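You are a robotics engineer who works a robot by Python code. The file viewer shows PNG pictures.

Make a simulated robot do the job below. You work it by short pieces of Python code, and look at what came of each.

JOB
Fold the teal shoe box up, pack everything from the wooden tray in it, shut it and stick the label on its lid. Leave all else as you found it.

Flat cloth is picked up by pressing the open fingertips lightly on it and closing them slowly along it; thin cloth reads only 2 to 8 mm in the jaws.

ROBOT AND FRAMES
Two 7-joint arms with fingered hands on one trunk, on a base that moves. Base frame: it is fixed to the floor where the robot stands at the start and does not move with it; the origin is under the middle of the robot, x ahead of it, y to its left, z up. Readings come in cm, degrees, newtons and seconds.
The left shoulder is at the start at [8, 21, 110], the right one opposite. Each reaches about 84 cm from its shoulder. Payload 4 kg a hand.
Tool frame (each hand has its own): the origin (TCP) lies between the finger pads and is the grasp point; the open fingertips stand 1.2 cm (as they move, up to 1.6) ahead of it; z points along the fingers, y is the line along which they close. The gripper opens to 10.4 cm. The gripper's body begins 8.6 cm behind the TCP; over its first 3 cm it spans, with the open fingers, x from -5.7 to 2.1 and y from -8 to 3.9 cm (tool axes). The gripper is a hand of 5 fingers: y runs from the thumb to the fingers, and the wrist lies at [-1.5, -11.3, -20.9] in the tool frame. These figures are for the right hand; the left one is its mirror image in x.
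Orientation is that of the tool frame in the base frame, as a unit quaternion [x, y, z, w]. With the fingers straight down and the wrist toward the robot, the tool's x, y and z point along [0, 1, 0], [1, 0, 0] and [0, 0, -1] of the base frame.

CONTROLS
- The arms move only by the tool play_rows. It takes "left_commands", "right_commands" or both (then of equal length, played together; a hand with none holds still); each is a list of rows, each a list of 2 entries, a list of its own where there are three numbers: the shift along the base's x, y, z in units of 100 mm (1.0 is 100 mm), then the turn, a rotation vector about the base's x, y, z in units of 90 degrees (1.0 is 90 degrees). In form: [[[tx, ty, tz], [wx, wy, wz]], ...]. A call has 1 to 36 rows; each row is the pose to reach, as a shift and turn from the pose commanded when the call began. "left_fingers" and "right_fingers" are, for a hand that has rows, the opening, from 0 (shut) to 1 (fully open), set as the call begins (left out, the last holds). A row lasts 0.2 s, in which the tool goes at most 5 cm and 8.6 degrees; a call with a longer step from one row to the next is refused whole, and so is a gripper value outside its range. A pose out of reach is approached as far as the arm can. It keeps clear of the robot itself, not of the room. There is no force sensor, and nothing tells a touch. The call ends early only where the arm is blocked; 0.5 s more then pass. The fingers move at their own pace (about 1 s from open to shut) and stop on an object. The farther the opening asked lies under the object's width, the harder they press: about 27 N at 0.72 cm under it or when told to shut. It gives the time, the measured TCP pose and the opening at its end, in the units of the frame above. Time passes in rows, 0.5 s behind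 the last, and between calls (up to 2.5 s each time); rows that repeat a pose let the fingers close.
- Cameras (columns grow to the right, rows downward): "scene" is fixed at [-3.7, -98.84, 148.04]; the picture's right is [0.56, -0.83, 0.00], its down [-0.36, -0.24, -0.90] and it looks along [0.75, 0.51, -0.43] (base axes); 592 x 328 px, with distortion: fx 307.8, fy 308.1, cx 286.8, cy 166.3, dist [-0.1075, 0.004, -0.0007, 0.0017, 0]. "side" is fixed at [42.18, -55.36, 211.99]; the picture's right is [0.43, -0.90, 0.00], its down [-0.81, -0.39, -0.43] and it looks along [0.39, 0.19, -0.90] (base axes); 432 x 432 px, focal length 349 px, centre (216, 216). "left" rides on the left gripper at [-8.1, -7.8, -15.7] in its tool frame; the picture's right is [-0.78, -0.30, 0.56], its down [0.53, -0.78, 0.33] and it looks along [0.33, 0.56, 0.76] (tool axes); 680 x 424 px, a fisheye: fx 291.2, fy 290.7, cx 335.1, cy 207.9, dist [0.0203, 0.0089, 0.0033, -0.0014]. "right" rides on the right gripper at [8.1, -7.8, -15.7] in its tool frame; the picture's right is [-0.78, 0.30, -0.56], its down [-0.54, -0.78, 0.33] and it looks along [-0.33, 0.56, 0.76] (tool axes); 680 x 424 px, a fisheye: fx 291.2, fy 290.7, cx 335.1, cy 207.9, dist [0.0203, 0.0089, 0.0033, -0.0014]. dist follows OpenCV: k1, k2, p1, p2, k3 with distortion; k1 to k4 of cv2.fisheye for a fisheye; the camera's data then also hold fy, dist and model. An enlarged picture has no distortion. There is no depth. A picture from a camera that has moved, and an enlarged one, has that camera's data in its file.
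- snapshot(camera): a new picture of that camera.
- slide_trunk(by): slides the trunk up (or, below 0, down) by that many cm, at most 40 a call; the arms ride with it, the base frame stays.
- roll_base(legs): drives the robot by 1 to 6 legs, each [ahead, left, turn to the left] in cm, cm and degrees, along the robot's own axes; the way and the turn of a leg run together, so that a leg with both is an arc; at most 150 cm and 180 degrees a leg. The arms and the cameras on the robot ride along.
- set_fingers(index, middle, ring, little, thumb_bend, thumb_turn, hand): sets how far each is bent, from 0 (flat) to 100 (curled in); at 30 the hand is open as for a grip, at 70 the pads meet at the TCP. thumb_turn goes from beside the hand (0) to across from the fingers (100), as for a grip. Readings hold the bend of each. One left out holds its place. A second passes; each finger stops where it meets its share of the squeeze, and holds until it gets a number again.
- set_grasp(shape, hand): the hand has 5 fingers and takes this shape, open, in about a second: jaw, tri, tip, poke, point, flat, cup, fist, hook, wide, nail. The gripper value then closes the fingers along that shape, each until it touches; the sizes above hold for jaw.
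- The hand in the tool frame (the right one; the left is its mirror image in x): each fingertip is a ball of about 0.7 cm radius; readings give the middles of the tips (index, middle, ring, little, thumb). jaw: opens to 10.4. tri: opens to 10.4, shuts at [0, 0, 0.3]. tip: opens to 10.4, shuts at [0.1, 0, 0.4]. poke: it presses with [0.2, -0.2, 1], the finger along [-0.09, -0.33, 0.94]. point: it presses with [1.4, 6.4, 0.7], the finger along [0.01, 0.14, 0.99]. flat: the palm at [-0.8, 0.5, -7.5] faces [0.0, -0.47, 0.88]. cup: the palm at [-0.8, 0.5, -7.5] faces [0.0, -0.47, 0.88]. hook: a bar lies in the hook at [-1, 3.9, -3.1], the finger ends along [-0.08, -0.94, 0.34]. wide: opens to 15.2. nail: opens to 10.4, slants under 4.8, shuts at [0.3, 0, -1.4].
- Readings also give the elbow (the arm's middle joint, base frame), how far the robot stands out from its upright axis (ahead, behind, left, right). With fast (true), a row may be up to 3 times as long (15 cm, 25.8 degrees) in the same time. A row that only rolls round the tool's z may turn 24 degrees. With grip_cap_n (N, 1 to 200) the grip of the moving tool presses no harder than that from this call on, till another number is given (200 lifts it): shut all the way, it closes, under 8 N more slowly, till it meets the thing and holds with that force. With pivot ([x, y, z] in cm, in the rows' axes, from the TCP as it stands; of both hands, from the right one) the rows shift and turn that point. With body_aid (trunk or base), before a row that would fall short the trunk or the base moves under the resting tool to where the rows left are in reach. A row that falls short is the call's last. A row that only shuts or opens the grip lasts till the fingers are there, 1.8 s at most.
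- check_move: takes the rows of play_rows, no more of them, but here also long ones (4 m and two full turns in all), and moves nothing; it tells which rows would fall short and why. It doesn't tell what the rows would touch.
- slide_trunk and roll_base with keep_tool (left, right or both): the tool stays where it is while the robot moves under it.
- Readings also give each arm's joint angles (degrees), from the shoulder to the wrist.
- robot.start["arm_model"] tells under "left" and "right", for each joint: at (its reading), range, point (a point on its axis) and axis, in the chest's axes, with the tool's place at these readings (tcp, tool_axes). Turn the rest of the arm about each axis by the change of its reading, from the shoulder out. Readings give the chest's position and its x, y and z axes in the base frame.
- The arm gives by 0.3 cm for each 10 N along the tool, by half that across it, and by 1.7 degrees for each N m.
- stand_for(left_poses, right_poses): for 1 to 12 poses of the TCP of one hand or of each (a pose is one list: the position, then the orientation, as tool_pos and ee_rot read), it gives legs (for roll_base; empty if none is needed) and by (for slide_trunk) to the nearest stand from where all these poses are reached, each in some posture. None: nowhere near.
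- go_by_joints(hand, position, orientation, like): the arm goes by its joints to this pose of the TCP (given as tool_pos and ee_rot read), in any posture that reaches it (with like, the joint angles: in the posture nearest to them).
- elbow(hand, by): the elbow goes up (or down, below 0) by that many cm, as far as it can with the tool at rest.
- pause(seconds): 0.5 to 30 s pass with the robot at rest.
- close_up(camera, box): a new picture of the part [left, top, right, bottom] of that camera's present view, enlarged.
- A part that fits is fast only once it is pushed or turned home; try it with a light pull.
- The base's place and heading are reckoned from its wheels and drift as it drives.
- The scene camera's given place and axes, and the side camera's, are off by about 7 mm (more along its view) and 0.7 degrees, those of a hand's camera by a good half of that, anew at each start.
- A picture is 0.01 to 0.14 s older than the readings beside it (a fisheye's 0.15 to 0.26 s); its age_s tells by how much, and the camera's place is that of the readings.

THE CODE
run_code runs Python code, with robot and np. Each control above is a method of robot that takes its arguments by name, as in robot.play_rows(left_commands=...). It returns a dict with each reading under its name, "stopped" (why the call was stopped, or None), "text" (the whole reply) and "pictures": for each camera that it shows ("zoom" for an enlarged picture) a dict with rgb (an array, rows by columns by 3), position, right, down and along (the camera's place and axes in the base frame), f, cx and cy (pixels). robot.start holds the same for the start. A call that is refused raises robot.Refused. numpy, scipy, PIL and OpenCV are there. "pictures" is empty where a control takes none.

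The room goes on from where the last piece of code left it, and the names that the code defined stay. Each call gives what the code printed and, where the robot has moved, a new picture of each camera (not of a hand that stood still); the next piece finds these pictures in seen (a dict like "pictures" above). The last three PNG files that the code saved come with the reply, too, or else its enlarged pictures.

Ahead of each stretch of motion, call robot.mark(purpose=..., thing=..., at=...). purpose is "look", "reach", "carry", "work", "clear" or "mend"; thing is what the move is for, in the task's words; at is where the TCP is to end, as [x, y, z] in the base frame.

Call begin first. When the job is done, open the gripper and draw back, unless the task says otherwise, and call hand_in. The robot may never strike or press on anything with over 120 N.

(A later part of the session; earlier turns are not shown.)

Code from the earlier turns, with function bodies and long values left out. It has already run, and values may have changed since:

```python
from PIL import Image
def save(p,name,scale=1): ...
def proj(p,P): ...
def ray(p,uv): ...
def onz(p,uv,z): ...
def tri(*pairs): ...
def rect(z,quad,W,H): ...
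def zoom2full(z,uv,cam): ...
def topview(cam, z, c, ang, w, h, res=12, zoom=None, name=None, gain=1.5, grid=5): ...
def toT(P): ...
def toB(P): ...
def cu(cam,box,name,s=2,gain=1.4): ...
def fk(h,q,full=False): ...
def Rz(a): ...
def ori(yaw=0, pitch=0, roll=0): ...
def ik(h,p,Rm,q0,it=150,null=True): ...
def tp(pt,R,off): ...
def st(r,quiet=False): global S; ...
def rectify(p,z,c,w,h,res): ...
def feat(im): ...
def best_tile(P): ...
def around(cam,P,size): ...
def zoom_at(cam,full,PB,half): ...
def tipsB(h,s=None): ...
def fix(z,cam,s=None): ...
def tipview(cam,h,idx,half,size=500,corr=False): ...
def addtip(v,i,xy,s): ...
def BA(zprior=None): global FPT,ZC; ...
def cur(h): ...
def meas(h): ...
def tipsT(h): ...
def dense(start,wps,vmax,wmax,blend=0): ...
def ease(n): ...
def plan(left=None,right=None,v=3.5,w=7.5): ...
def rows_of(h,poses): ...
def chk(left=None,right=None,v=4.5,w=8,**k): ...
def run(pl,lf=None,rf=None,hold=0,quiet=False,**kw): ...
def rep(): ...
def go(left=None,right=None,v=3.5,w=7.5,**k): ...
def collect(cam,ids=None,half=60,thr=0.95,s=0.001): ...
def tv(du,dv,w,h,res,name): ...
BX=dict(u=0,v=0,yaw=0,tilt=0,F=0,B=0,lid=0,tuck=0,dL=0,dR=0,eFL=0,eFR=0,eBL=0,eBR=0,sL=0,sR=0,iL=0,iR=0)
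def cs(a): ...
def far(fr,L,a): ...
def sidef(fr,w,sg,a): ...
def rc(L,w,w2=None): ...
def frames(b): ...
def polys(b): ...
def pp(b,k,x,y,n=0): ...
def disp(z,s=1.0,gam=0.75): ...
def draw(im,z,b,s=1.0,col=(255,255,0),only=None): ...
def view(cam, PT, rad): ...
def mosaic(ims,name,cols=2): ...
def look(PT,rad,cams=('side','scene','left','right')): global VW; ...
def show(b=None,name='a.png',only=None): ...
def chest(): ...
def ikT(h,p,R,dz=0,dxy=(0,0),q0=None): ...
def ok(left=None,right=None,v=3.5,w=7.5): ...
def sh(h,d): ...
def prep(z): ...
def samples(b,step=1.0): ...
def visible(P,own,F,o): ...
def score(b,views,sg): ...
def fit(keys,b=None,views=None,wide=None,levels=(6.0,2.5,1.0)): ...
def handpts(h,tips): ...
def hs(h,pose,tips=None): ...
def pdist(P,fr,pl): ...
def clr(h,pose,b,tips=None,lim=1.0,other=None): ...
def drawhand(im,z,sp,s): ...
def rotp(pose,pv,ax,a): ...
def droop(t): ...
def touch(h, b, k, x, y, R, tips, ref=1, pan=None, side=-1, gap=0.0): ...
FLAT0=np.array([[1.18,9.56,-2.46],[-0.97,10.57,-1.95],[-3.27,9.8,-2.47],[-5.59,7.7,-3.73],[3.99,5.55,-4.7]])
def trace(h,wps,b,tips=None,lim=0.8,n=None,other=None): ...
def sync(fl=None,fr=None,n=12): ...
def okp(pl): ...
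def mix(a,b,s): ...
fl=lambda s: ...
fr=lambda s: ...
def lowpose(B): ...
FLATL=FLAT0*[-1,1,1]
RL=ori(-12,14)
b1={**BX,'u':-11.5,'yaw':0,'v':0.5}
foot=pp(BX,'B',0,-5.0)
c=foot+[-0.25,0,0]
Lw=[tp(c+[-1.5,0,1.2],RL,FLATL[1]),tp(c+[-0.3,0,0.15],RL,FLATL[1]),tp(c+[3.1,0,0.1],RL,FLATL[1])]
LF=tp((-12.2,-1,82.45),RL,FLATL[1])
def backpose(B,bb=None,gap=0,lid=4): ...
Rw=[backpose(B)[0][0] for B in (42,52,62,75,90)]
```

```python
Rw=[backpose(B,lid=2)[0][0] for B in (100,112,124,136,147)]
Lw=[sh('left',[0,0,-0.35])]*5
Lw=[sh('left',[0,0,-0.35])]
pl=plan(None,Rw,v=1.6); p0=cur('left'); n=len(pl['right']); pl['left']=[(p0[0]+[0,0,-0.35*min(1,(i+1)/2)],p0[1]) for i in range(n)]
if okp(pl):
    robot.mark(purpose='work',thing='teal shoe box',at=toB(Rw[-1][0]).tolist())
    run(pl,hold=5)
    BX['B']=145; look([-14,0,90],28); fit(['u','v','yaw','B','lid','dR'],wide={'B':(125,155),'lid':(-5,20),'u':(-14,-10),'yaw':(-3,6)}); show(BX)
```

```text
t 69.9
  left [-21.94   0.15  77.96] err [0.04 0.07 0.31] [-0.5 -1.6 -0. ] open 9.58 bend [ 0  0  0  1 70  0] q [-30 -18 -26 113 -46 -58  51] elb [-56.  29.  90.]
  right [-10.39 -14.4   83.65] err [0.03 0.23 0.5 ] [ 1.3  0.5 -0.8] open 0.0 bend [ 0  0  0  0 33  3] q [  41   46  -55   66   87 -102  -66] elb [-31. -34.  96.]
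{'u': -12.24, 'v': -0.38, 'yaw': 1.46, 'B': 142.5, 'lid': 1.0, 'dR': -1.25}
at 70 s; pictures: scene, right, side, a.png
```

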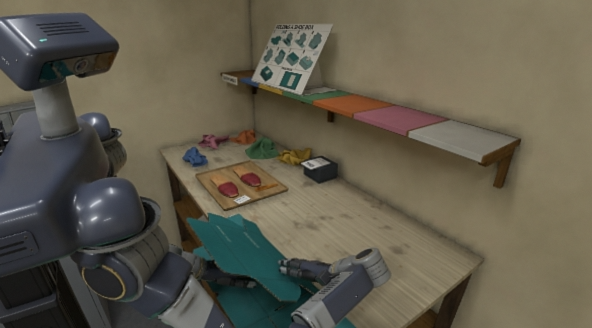

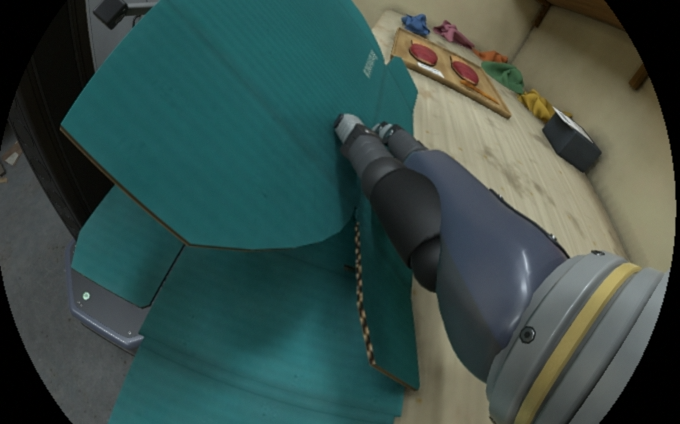

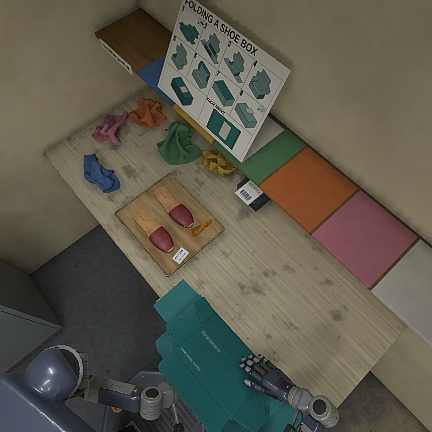

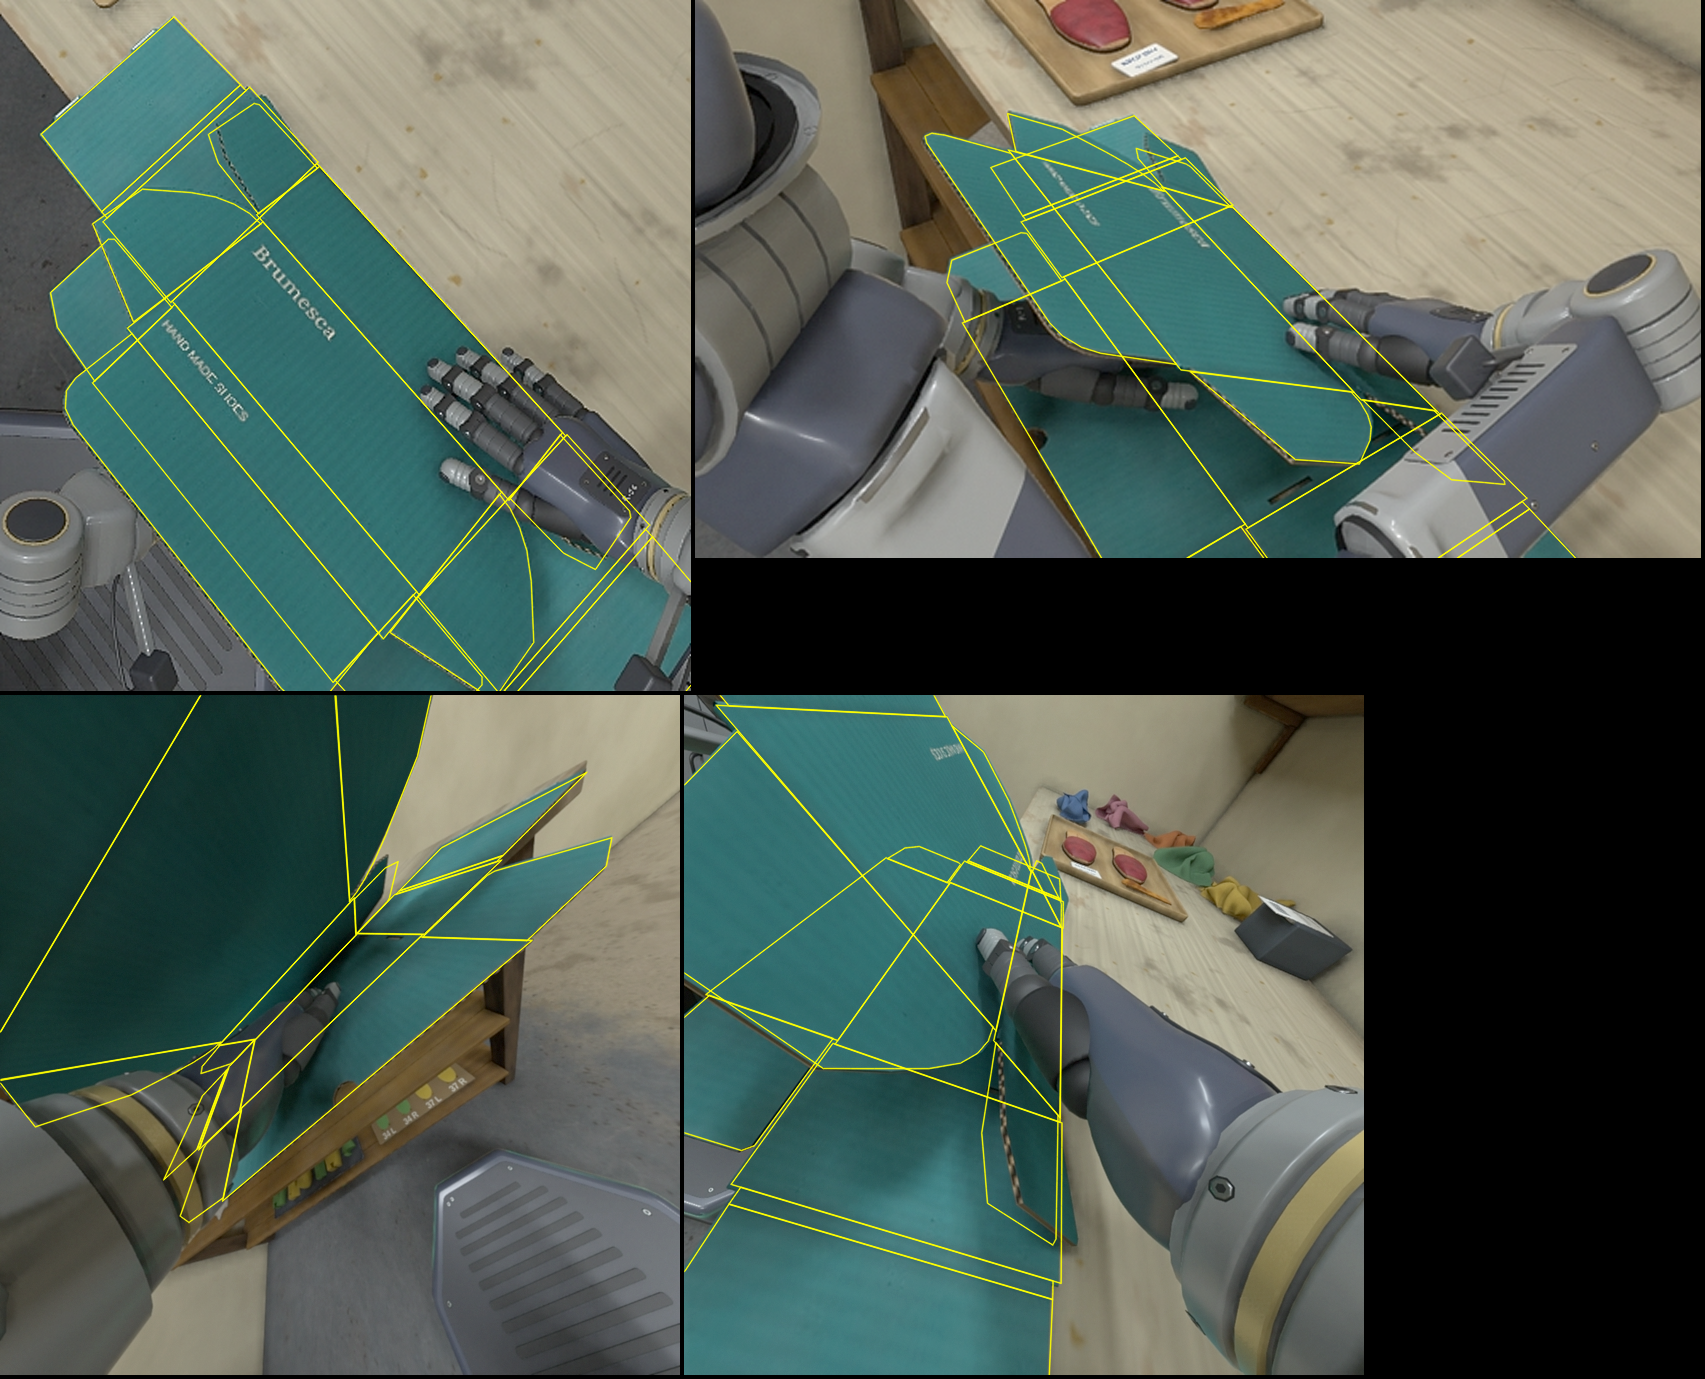

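```python
fit(['eBR','eBL','B','lid'],wide={'eBR':(-25,5),'eBL':(-25,5)})
Rw=[backpose(B,lid=2)[0][0] for B in (136,124,112,100,88,76)]
robot.mark(purpose='clear',thing='teal shoe box',at=toB(Rw[-1][0]).tolist())
go(right=Rw,v=2.5)
BX.update(B=85,eBR=0,eBL=0); look([-8,0,95],30); fit(['u','v','yaw','B','lid','dR','eBR','eBL'],wide={'B':(65,125),'lid':(-8,15)}); show(BX); print(clr('right',meas('right'),BX,lim=5))
```

```text
{'eBR': -10.0, 'eBL': -9.38, 'B': 142.25, 'lid': 1.25}
t 72.8
  left [-21.93   0.16  77.98] err [0.05 0.07 0.33] [-0.5 -1.6 -0. ] open 9.58 bend [ 0  0  0  1 70  0] q [-30 -18 -26 113 -46 -58  51] elb [-56.  28.  90.]
  right [  5.05 -12.22  89.56] err [-0.23  0.16  0.16] [ 0.1 -0.1  0.3] open 0.0 bend [ 0  0  0  0 32  0] q [ 30  54 -40  48  96 -87 -98] elb [-26. -32.  99.]
{'u': -12.26, 'v': -0.35, 'yaw': 1.59, 'B': 79.0, 'lid': 1.25, 'dR': 1.5, 'eBR': -0.38, 'eBL': -1.62}
B:thD 4.3o, lid:thT 0.3o, eBR:thB 4.7o, dR:thD 0.8o
at 73 s; pictures: scene, right, side, a.png
```

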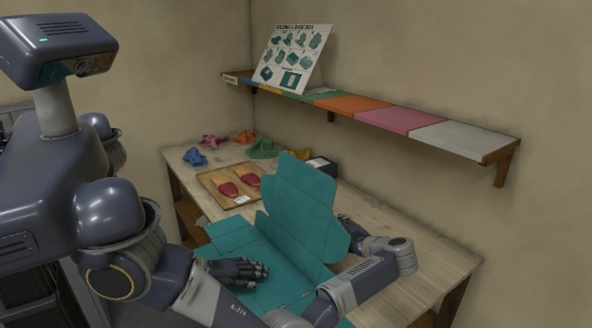

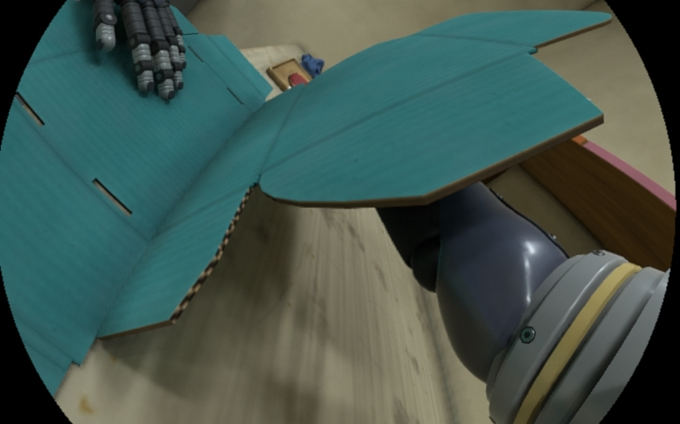

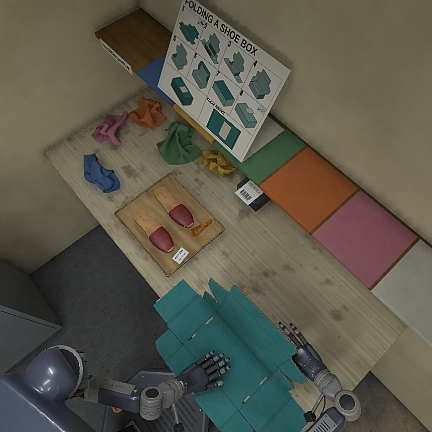

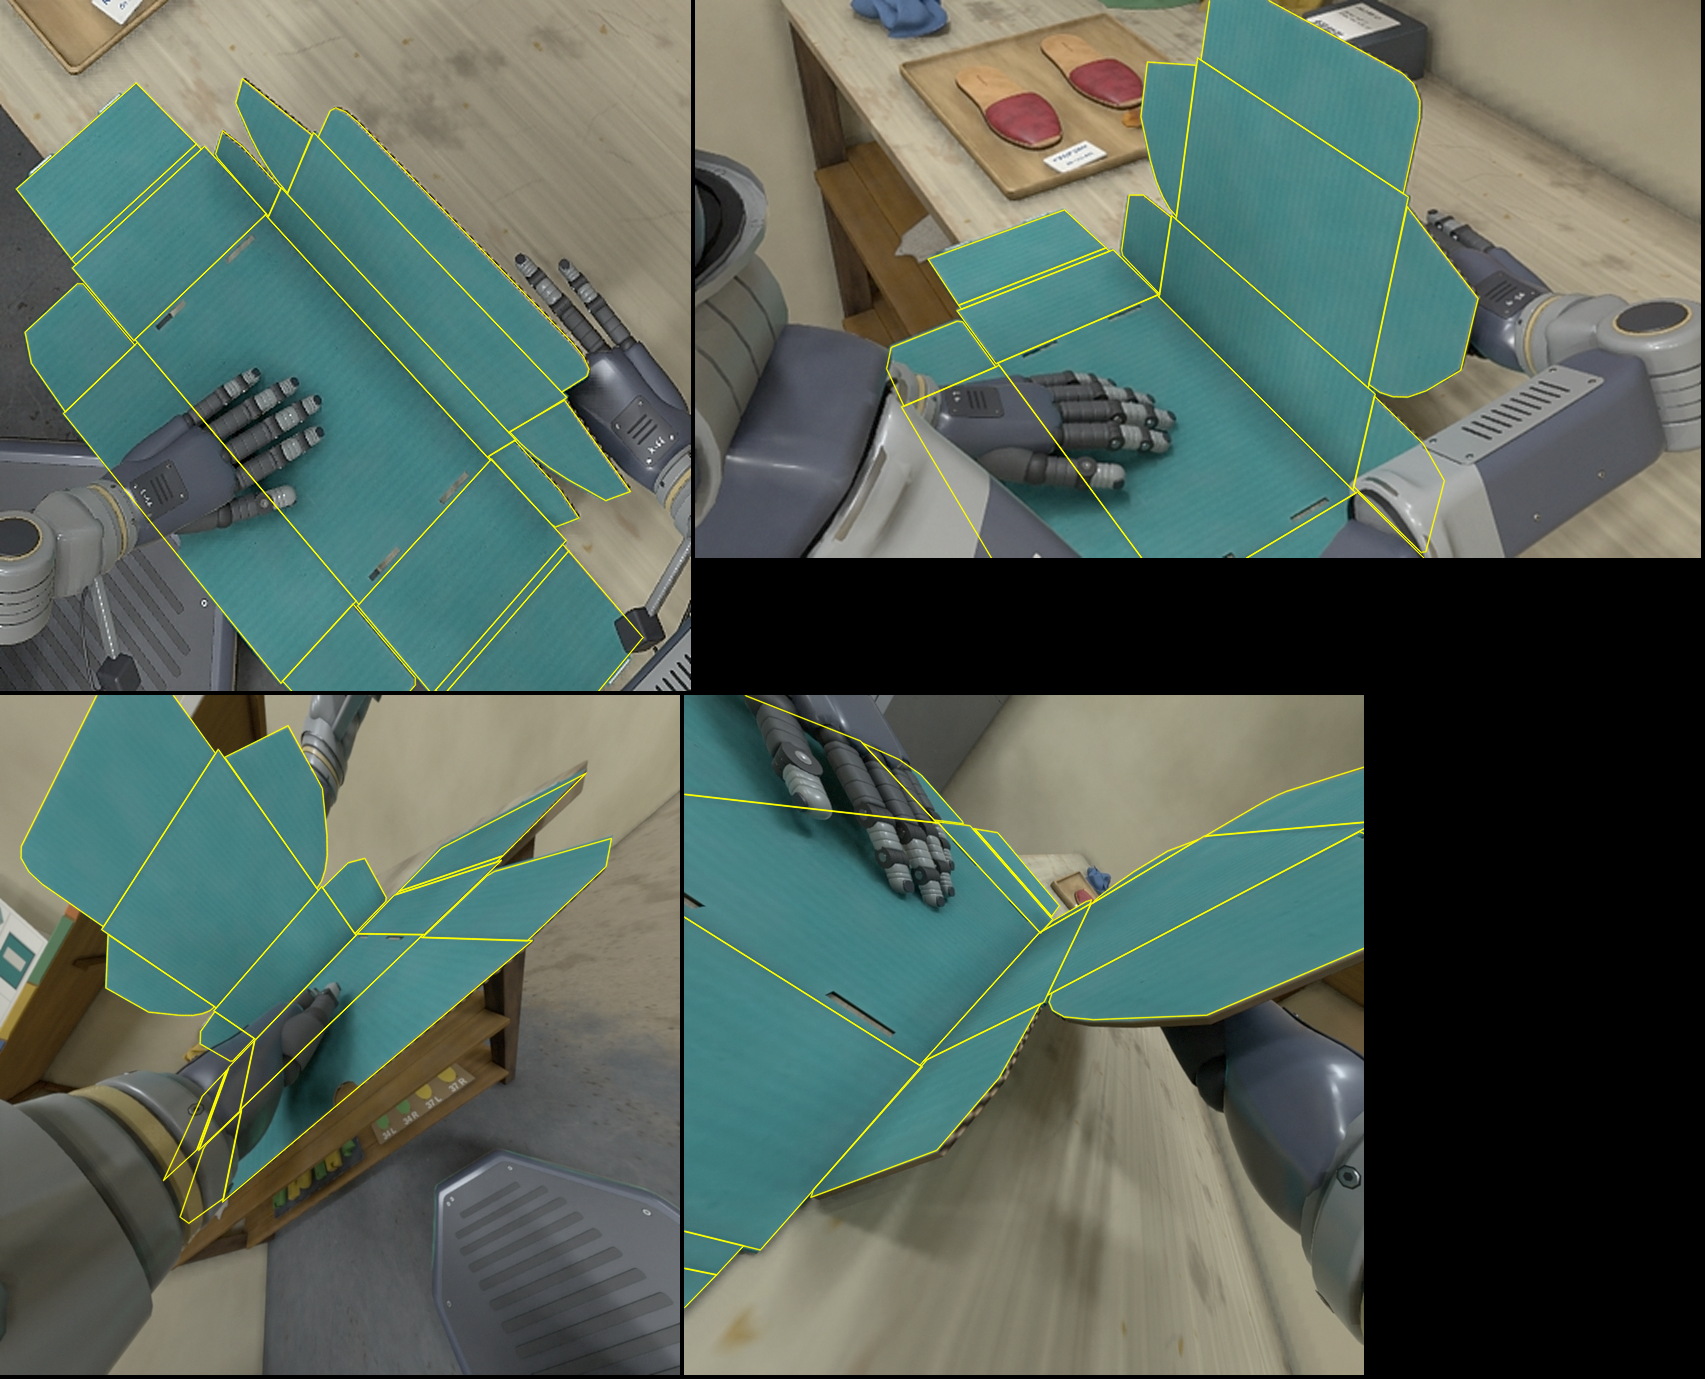

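```python
Rw=[backpose(B,lid=2)[0][0] for B in (66,54)]
go(right=Rw,v=2.5)
look([-8,0,95],30); fit(['u','v','yaw','B','lid','dR'],wide={'B':(45,85),'lid':(-8,15)}); show(BX); print(clr('right',meas('right'),BX,lim=5))
```

```text
t 73.9
  left [-21.95   0.15  78.  ] err [0.02 0.06 0.35] [-0.5 -1.7 -0. ] open 0.0 bend [ 0  0  0  1 70  0] q [-30 -19 -26 113 -47 -58  51] elb [-56.  28.  90.]
  right [ 11.37 -12.28  87.54] err [-0.19  0.17 -0.07] [0.1 0.  0.1] open 0.0 bend [ 0  0  0  0 32  0] q [  24   58  -37   32  100  -79 -113] elb [-24. -31. 101.]
{'u': -12.26, 'v': -0.38, 'yaw': 1.68, 'B': 61.0, 'lid': 1.38, 'dR': 1.5}
lid:thD 2.4o, dR:palm 2.0o
at 74 s; pictures: scene, right, left, side, a.png
```

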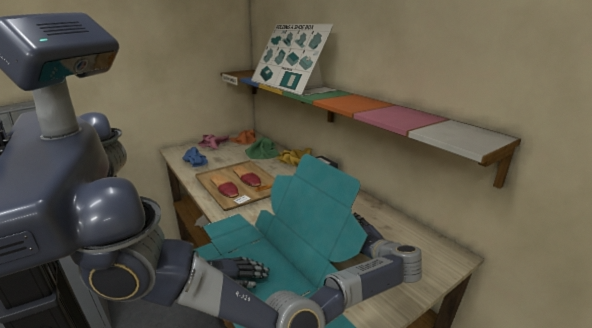

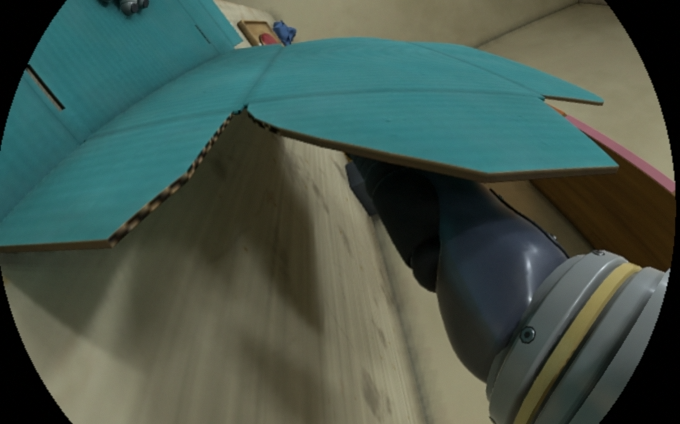

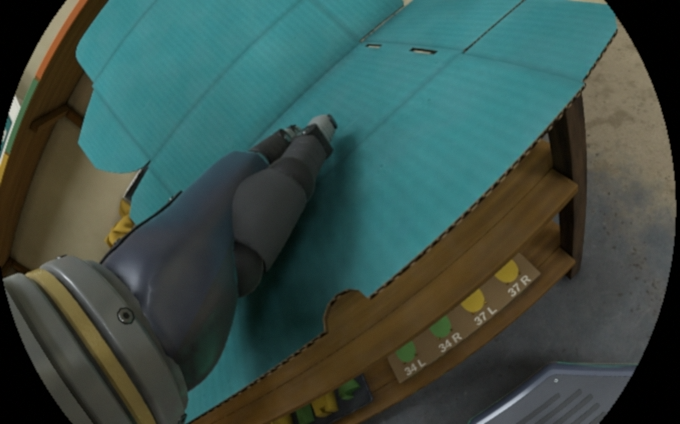

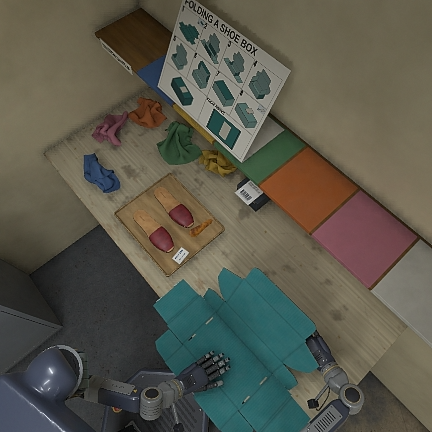

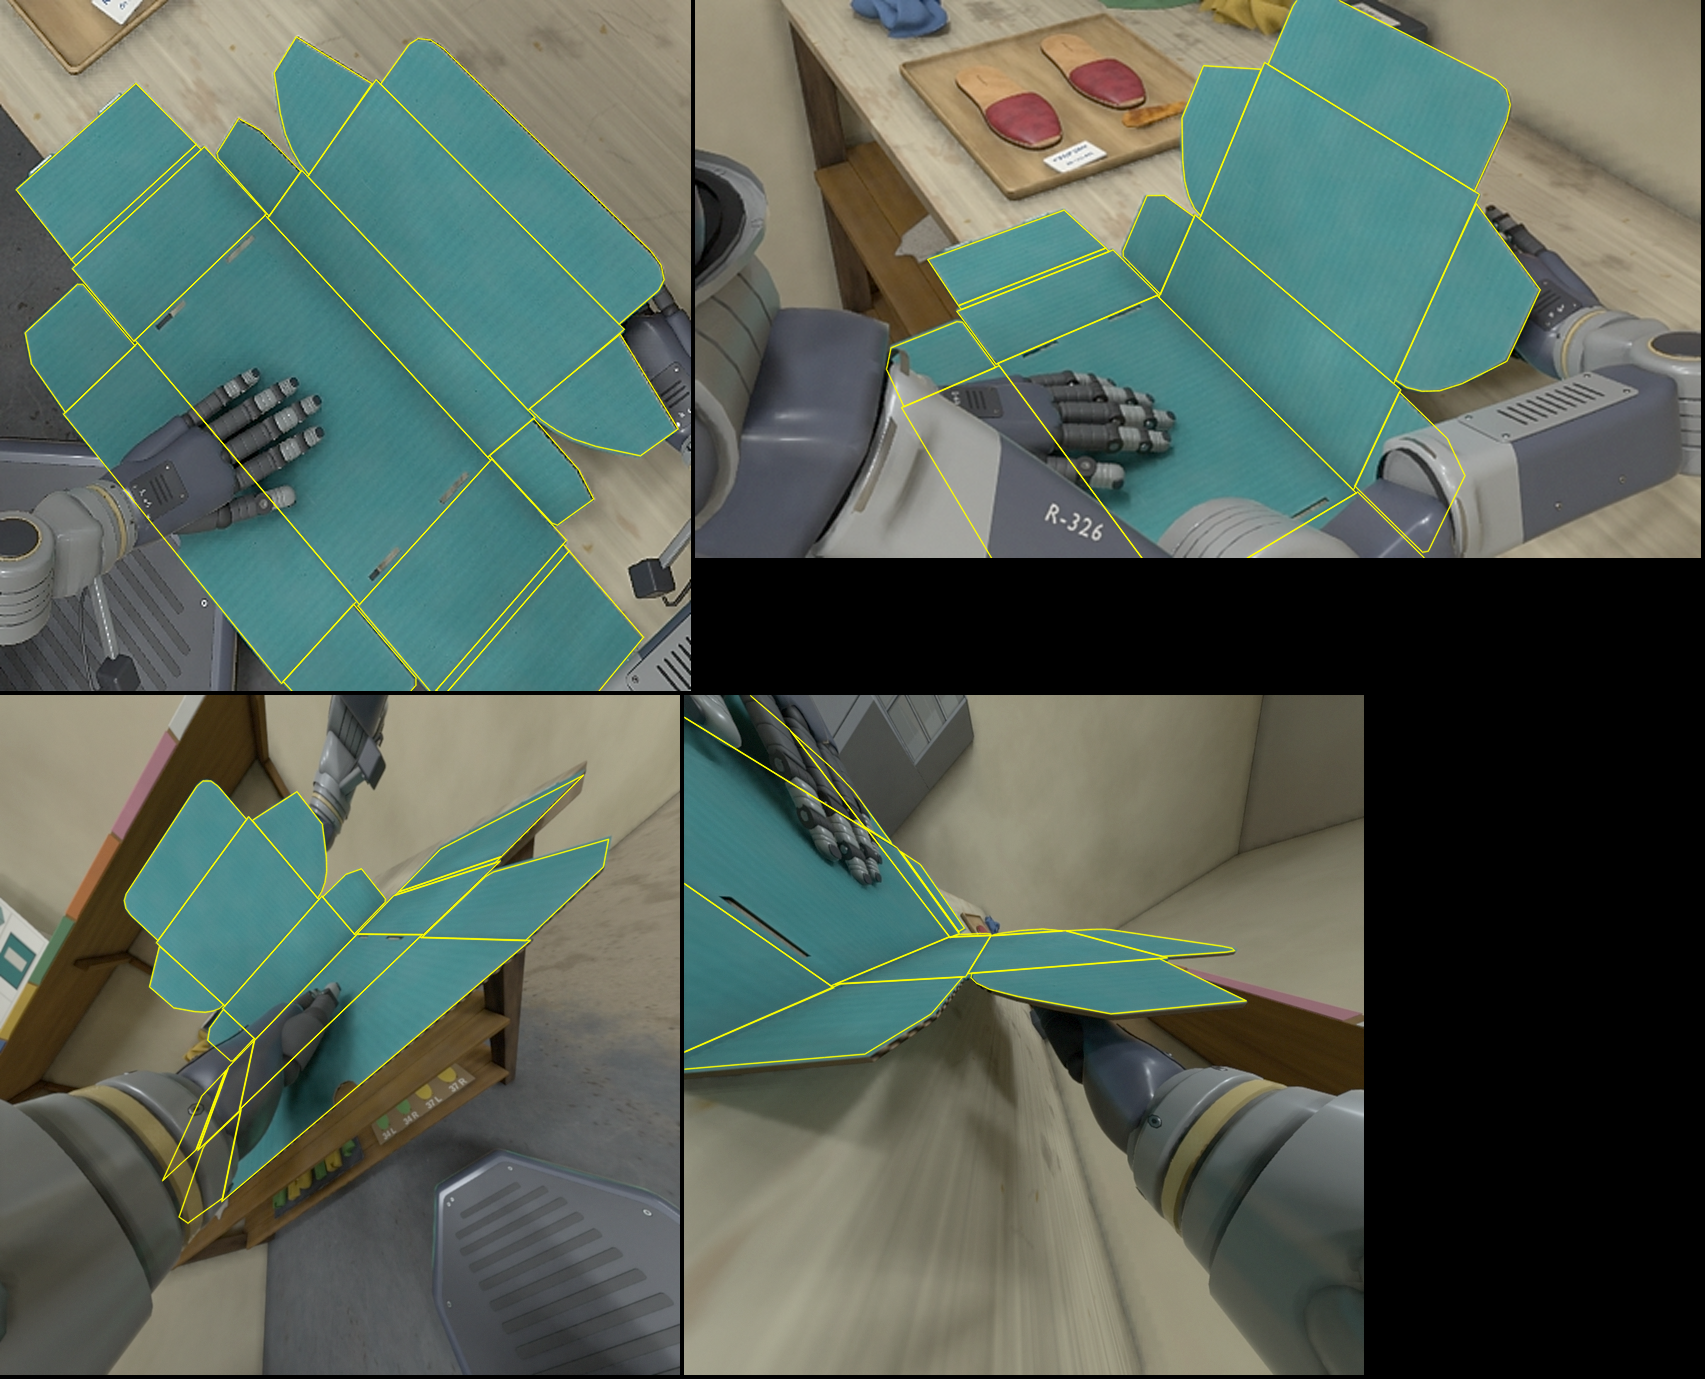

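```python
def presspose(B,dz=0):
    b={**BX,'B':B,'lid':0,'dR':0,'eBR':0}; R=ori(92,np.interp(B,[140,180],[6,2]),np.interp(B,[140,180],[26,2]))
    q,nm=touch('right',b,'B',7.0,-4.5,R,FLAT0,ref=1,pan=['B','lid','dR','eBR']); return (q[0]+[0,0,dz],q[1]),nm
print(presspose(140),presspose(156)[1],presspose(156)[0][0])
Rw=[backpose(B,lid=1)[0][0] for B in (64,76,90,103,116,128,138)]+[presspose(B)[0] for B in (146,152,158)]
if ok(right=Rw):
    robot.mark(purpose='work',thing='teal shoe box',at=toB(Rw[-1][0]).tolist())
    go(right=Rw,v=2.4,hold=2)
    BX.update(B=148,eBR=-12,eBL=-12); look([-14,0,90],28); fit(['u','v','yaw','B','lid','eBR','eBL'],wide={'B':(135,162),'lid':(-8,12),'eBR':(-40,5),'eBL':(-40,5)}); show(BX); print(tipsT('right'))
    cu1=view('right',pp(BX,'B',0.5,-15),4); Image.fromarray(disp(cu1,1.5)).save('b.png')
```

```text
((array([-10.83, -15.16,  85.03]), Rotation.from_matrix(array([[-0.9 ,  0.01, -0.44],
                            [-0.03,  1.  ,  0.09],
                            [ 0.44,  0.09, -0.89]]))), 'indT') midT [-11.63 -15.26  83.35]
t 77.6
  left [-22.02   0.11  78.02] err [-0.05  0.02  0.37] [-0.6 -2.1 -0.4] open 0.0 bend [ 0  0  0  1 70  0] q [-30 -19 -26 113 -47 -57  51] elb [-56.  29.  90.]
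  right [-11.65 -15.12  83.82] err [0.05 0.15 0.69] [ 2.3  0.4 -2.2] open 0.0 bend [ 0  0  0  0 32  1] q [  47   44  -58   75   83 -101  -65] elb [-33. -35.  95.]
{'u': -12.54, 'v': -0.36, 'yaw': 0.28, 'B': 147.0, 'lid': 2.25, 'eBR': -18.62, 'eBL': -18.75}
[[-11.57  -5.55  87.98]
 [ -9.64  -4.59  86.88]
 [ -7.61  -5.64  86.39]
 [ -5.09  -7.85  86.74]
 [-14.3  -10.16  90.14]]
at 78 s; pictures: scene, right, side, a.png, b.png
```

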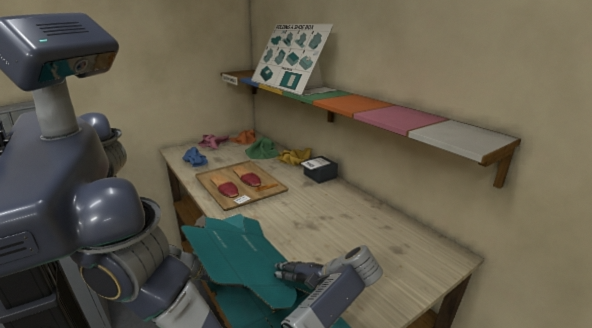

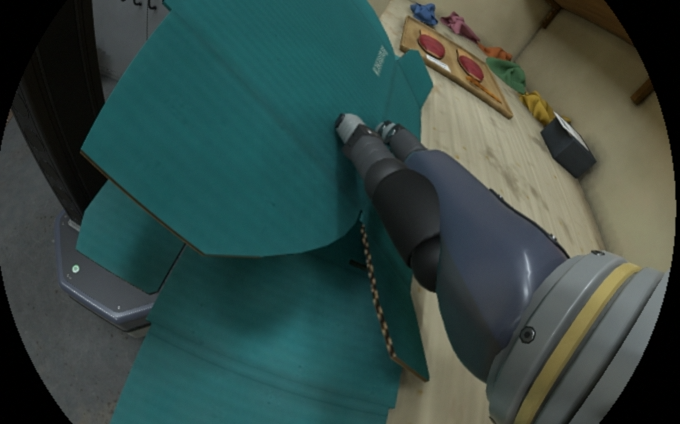

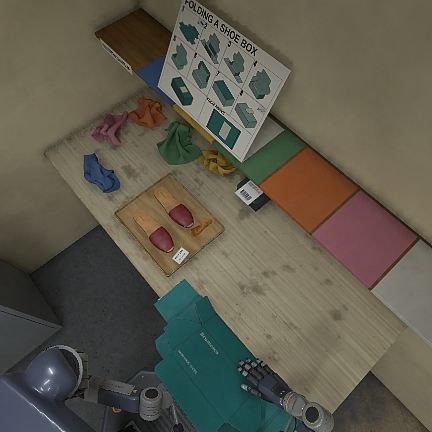

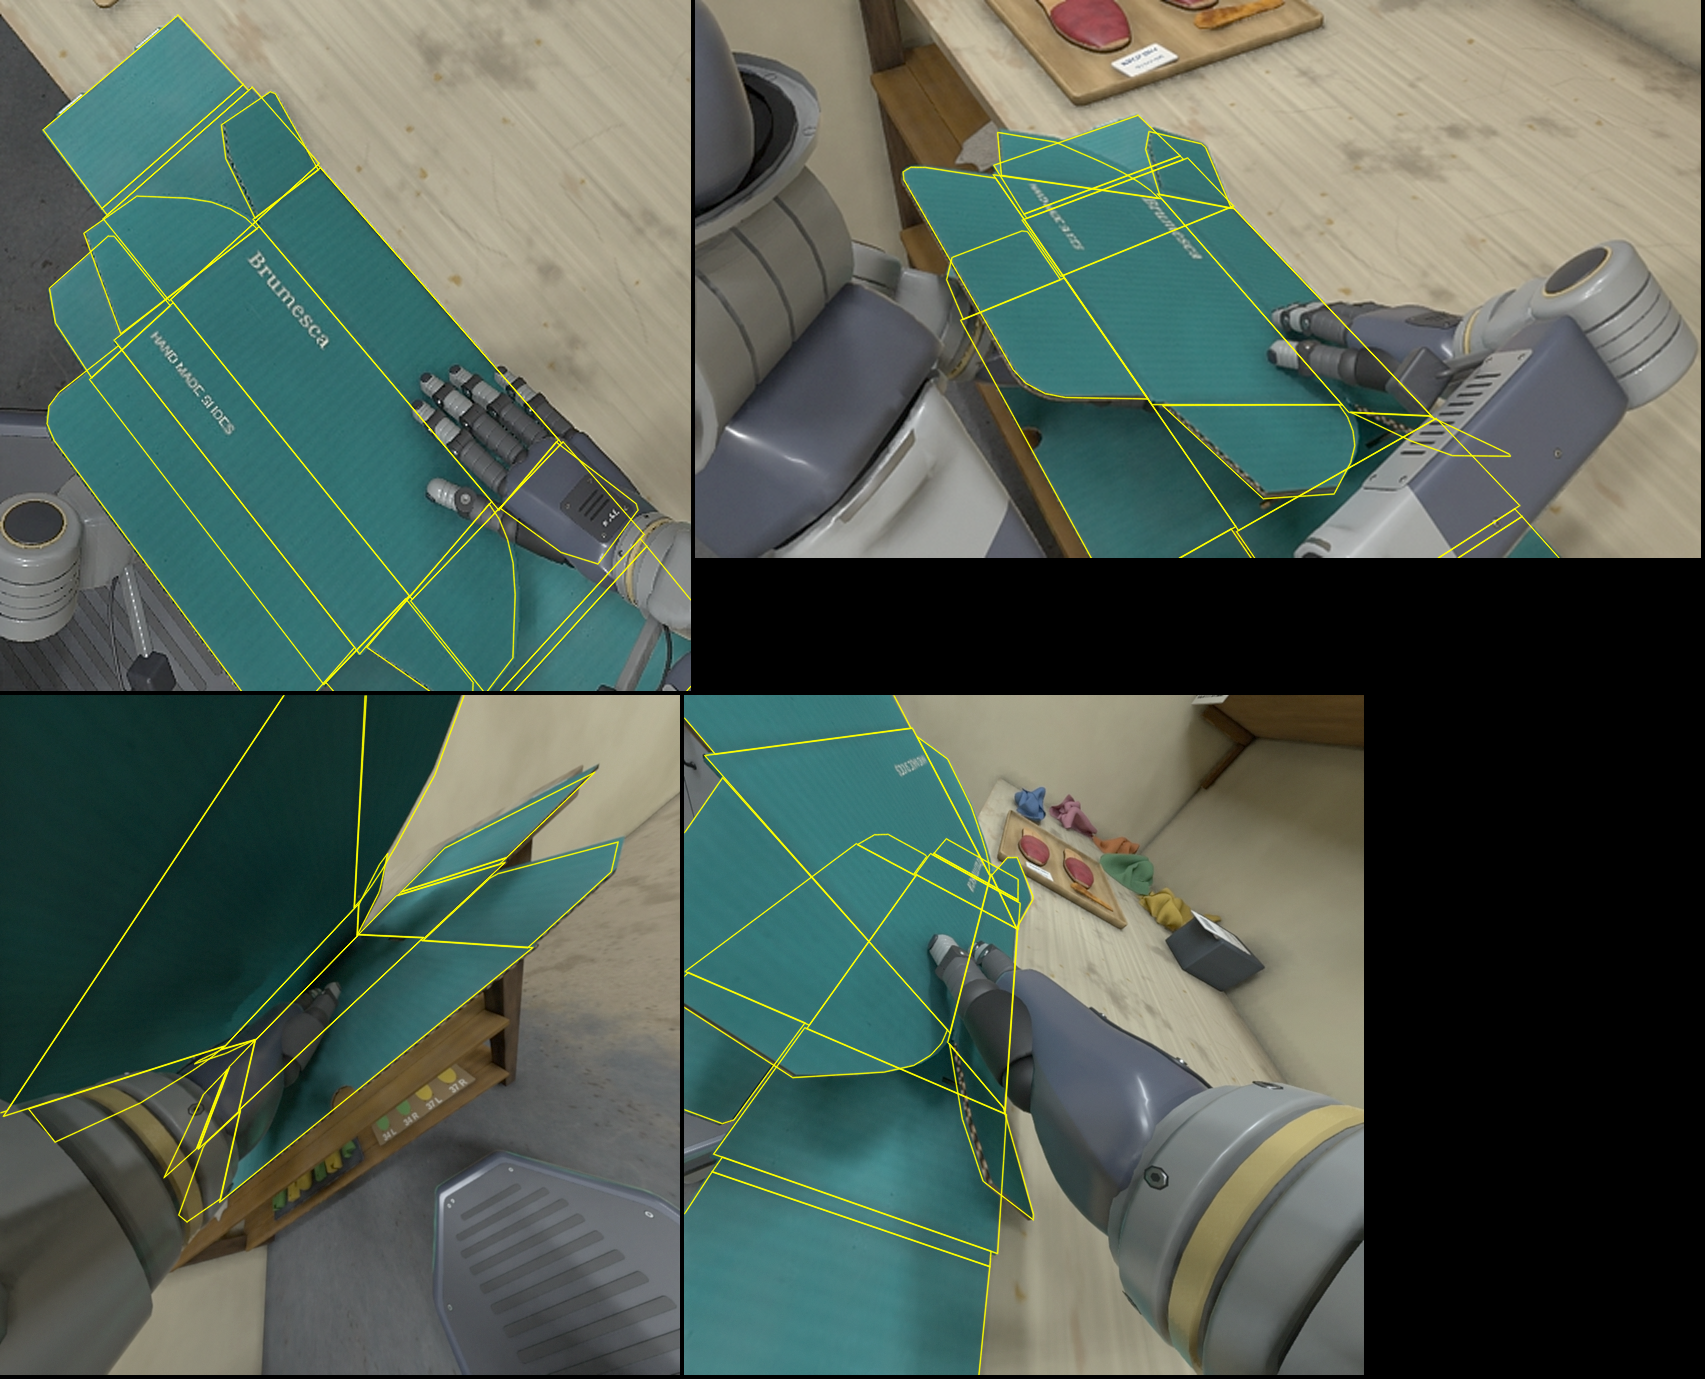

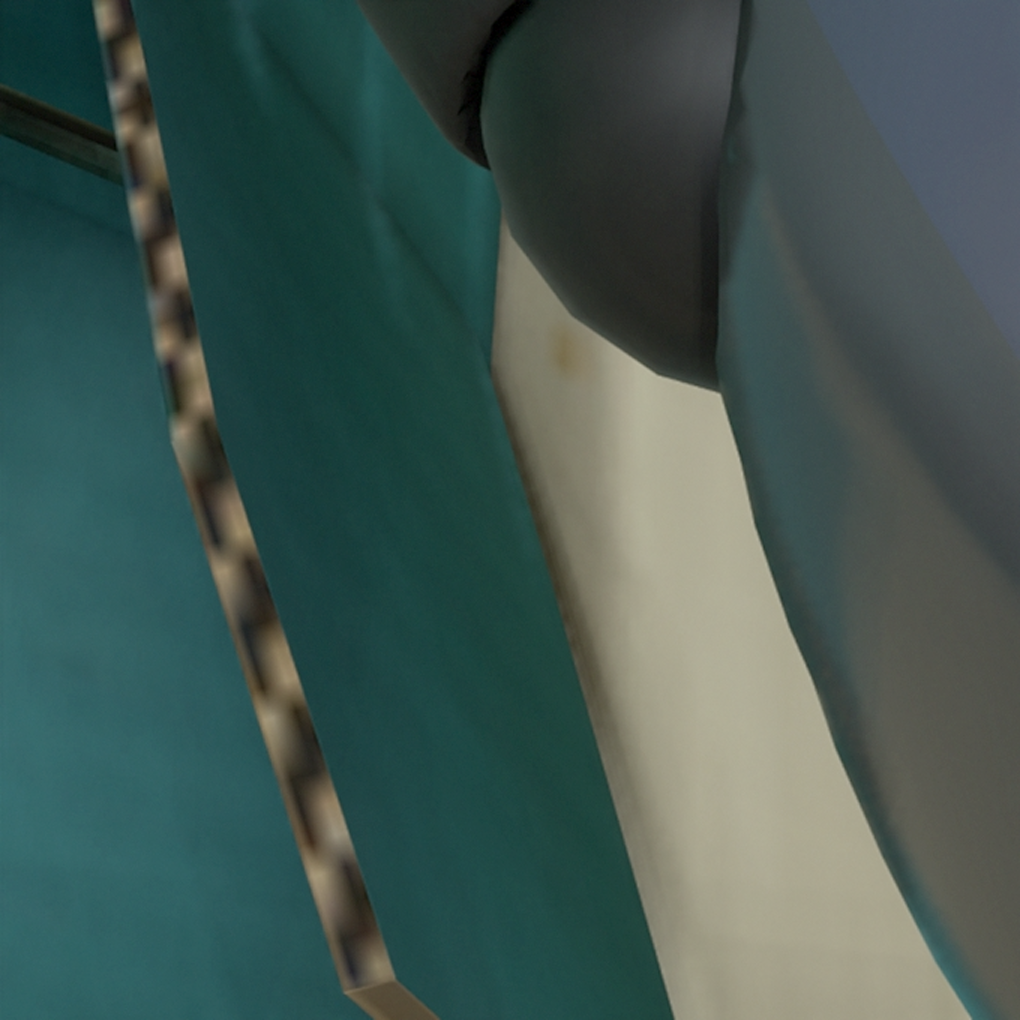

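```python
st(robot.pause(seconds=15),True); rep()
look([-14,0,90],28,('side','scene','right')); fit(['u','v','yaw','B','lid','eBR','eBL'])
Rw=[presspose(148)[0]]+[backpose(B,lid=1)[0][0] for B in (138,126,113,100,88,76,64,58)]
robot.mark(purpose='clear',thing='teal shoe box',at=toB(Rw[-1][0]).tolist())
go(right=Rw,v=2.6)
BX.update(B=70,eBR=0,eBL=0); look([-8,0,95],30); fit(['u','v','yaw','B','lid','dR','eBR','eBL'],wide={'B':(55,125),'lid':(-8,15),'eBR':(-20,5),'eBL':(-20,5)}); show(BX); print(clr('right',meas('right'),BX,lim=5))
```

```text
t 92.8
  left [-22.01   0.1   78.04] err [-0.04  0.01  0.39] [-0.3 -2.  -0.4] open 0.0 bend [ 0  0  0  1 70  0] q [-30 -19 -26 113 -47 -58  51] elb [-56.  29.  90.]
  right [-11.67 -15.04  83.87] err [0.03 0.23 0.74] [ 2.8  0.3 -1.4] open 9.57 bend [ 0  0  0  0 32  0] q [  46   44  -58   75   84 -101  -66] elb [-33. -35.  96.]
{'u': -12.96, 'v': -0.47, 'yaw': -1.12, 'B': 147.0, 'lid': 1.62, 'eBR': -21.88, 'eBL': -22.62}
t 95.6
  left [-22.15   0.04  78.03] err [-0.18 -0.04  0.38] [-0.4 -1.8 -0.4] open 0.0 bend [ 0  0  0  1 70  0] q [-30 -19 -26 113 -47 -58  51] elb [-56.  29.  90.]
  right [  8.72 -13.21  88.45] err [-0.17  0.12  0.08] [-0.   0.   0.2] open 0.0 bend [ 0  0  0  0 32  0] q [  29   55  -38   41   98  -82 -107] elb [-26. -32. 100.]
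{'u': -12.96, 'v': -0.63, 'yaw': -1.38, 'B': 83.0, 'lid': 2.5, 'dR': 2.75, 'eBR': -5.88, 'eBL': -8.5}
dR:cam 4.3o
at 96 s; pictures: scene, right, side, a.png
```

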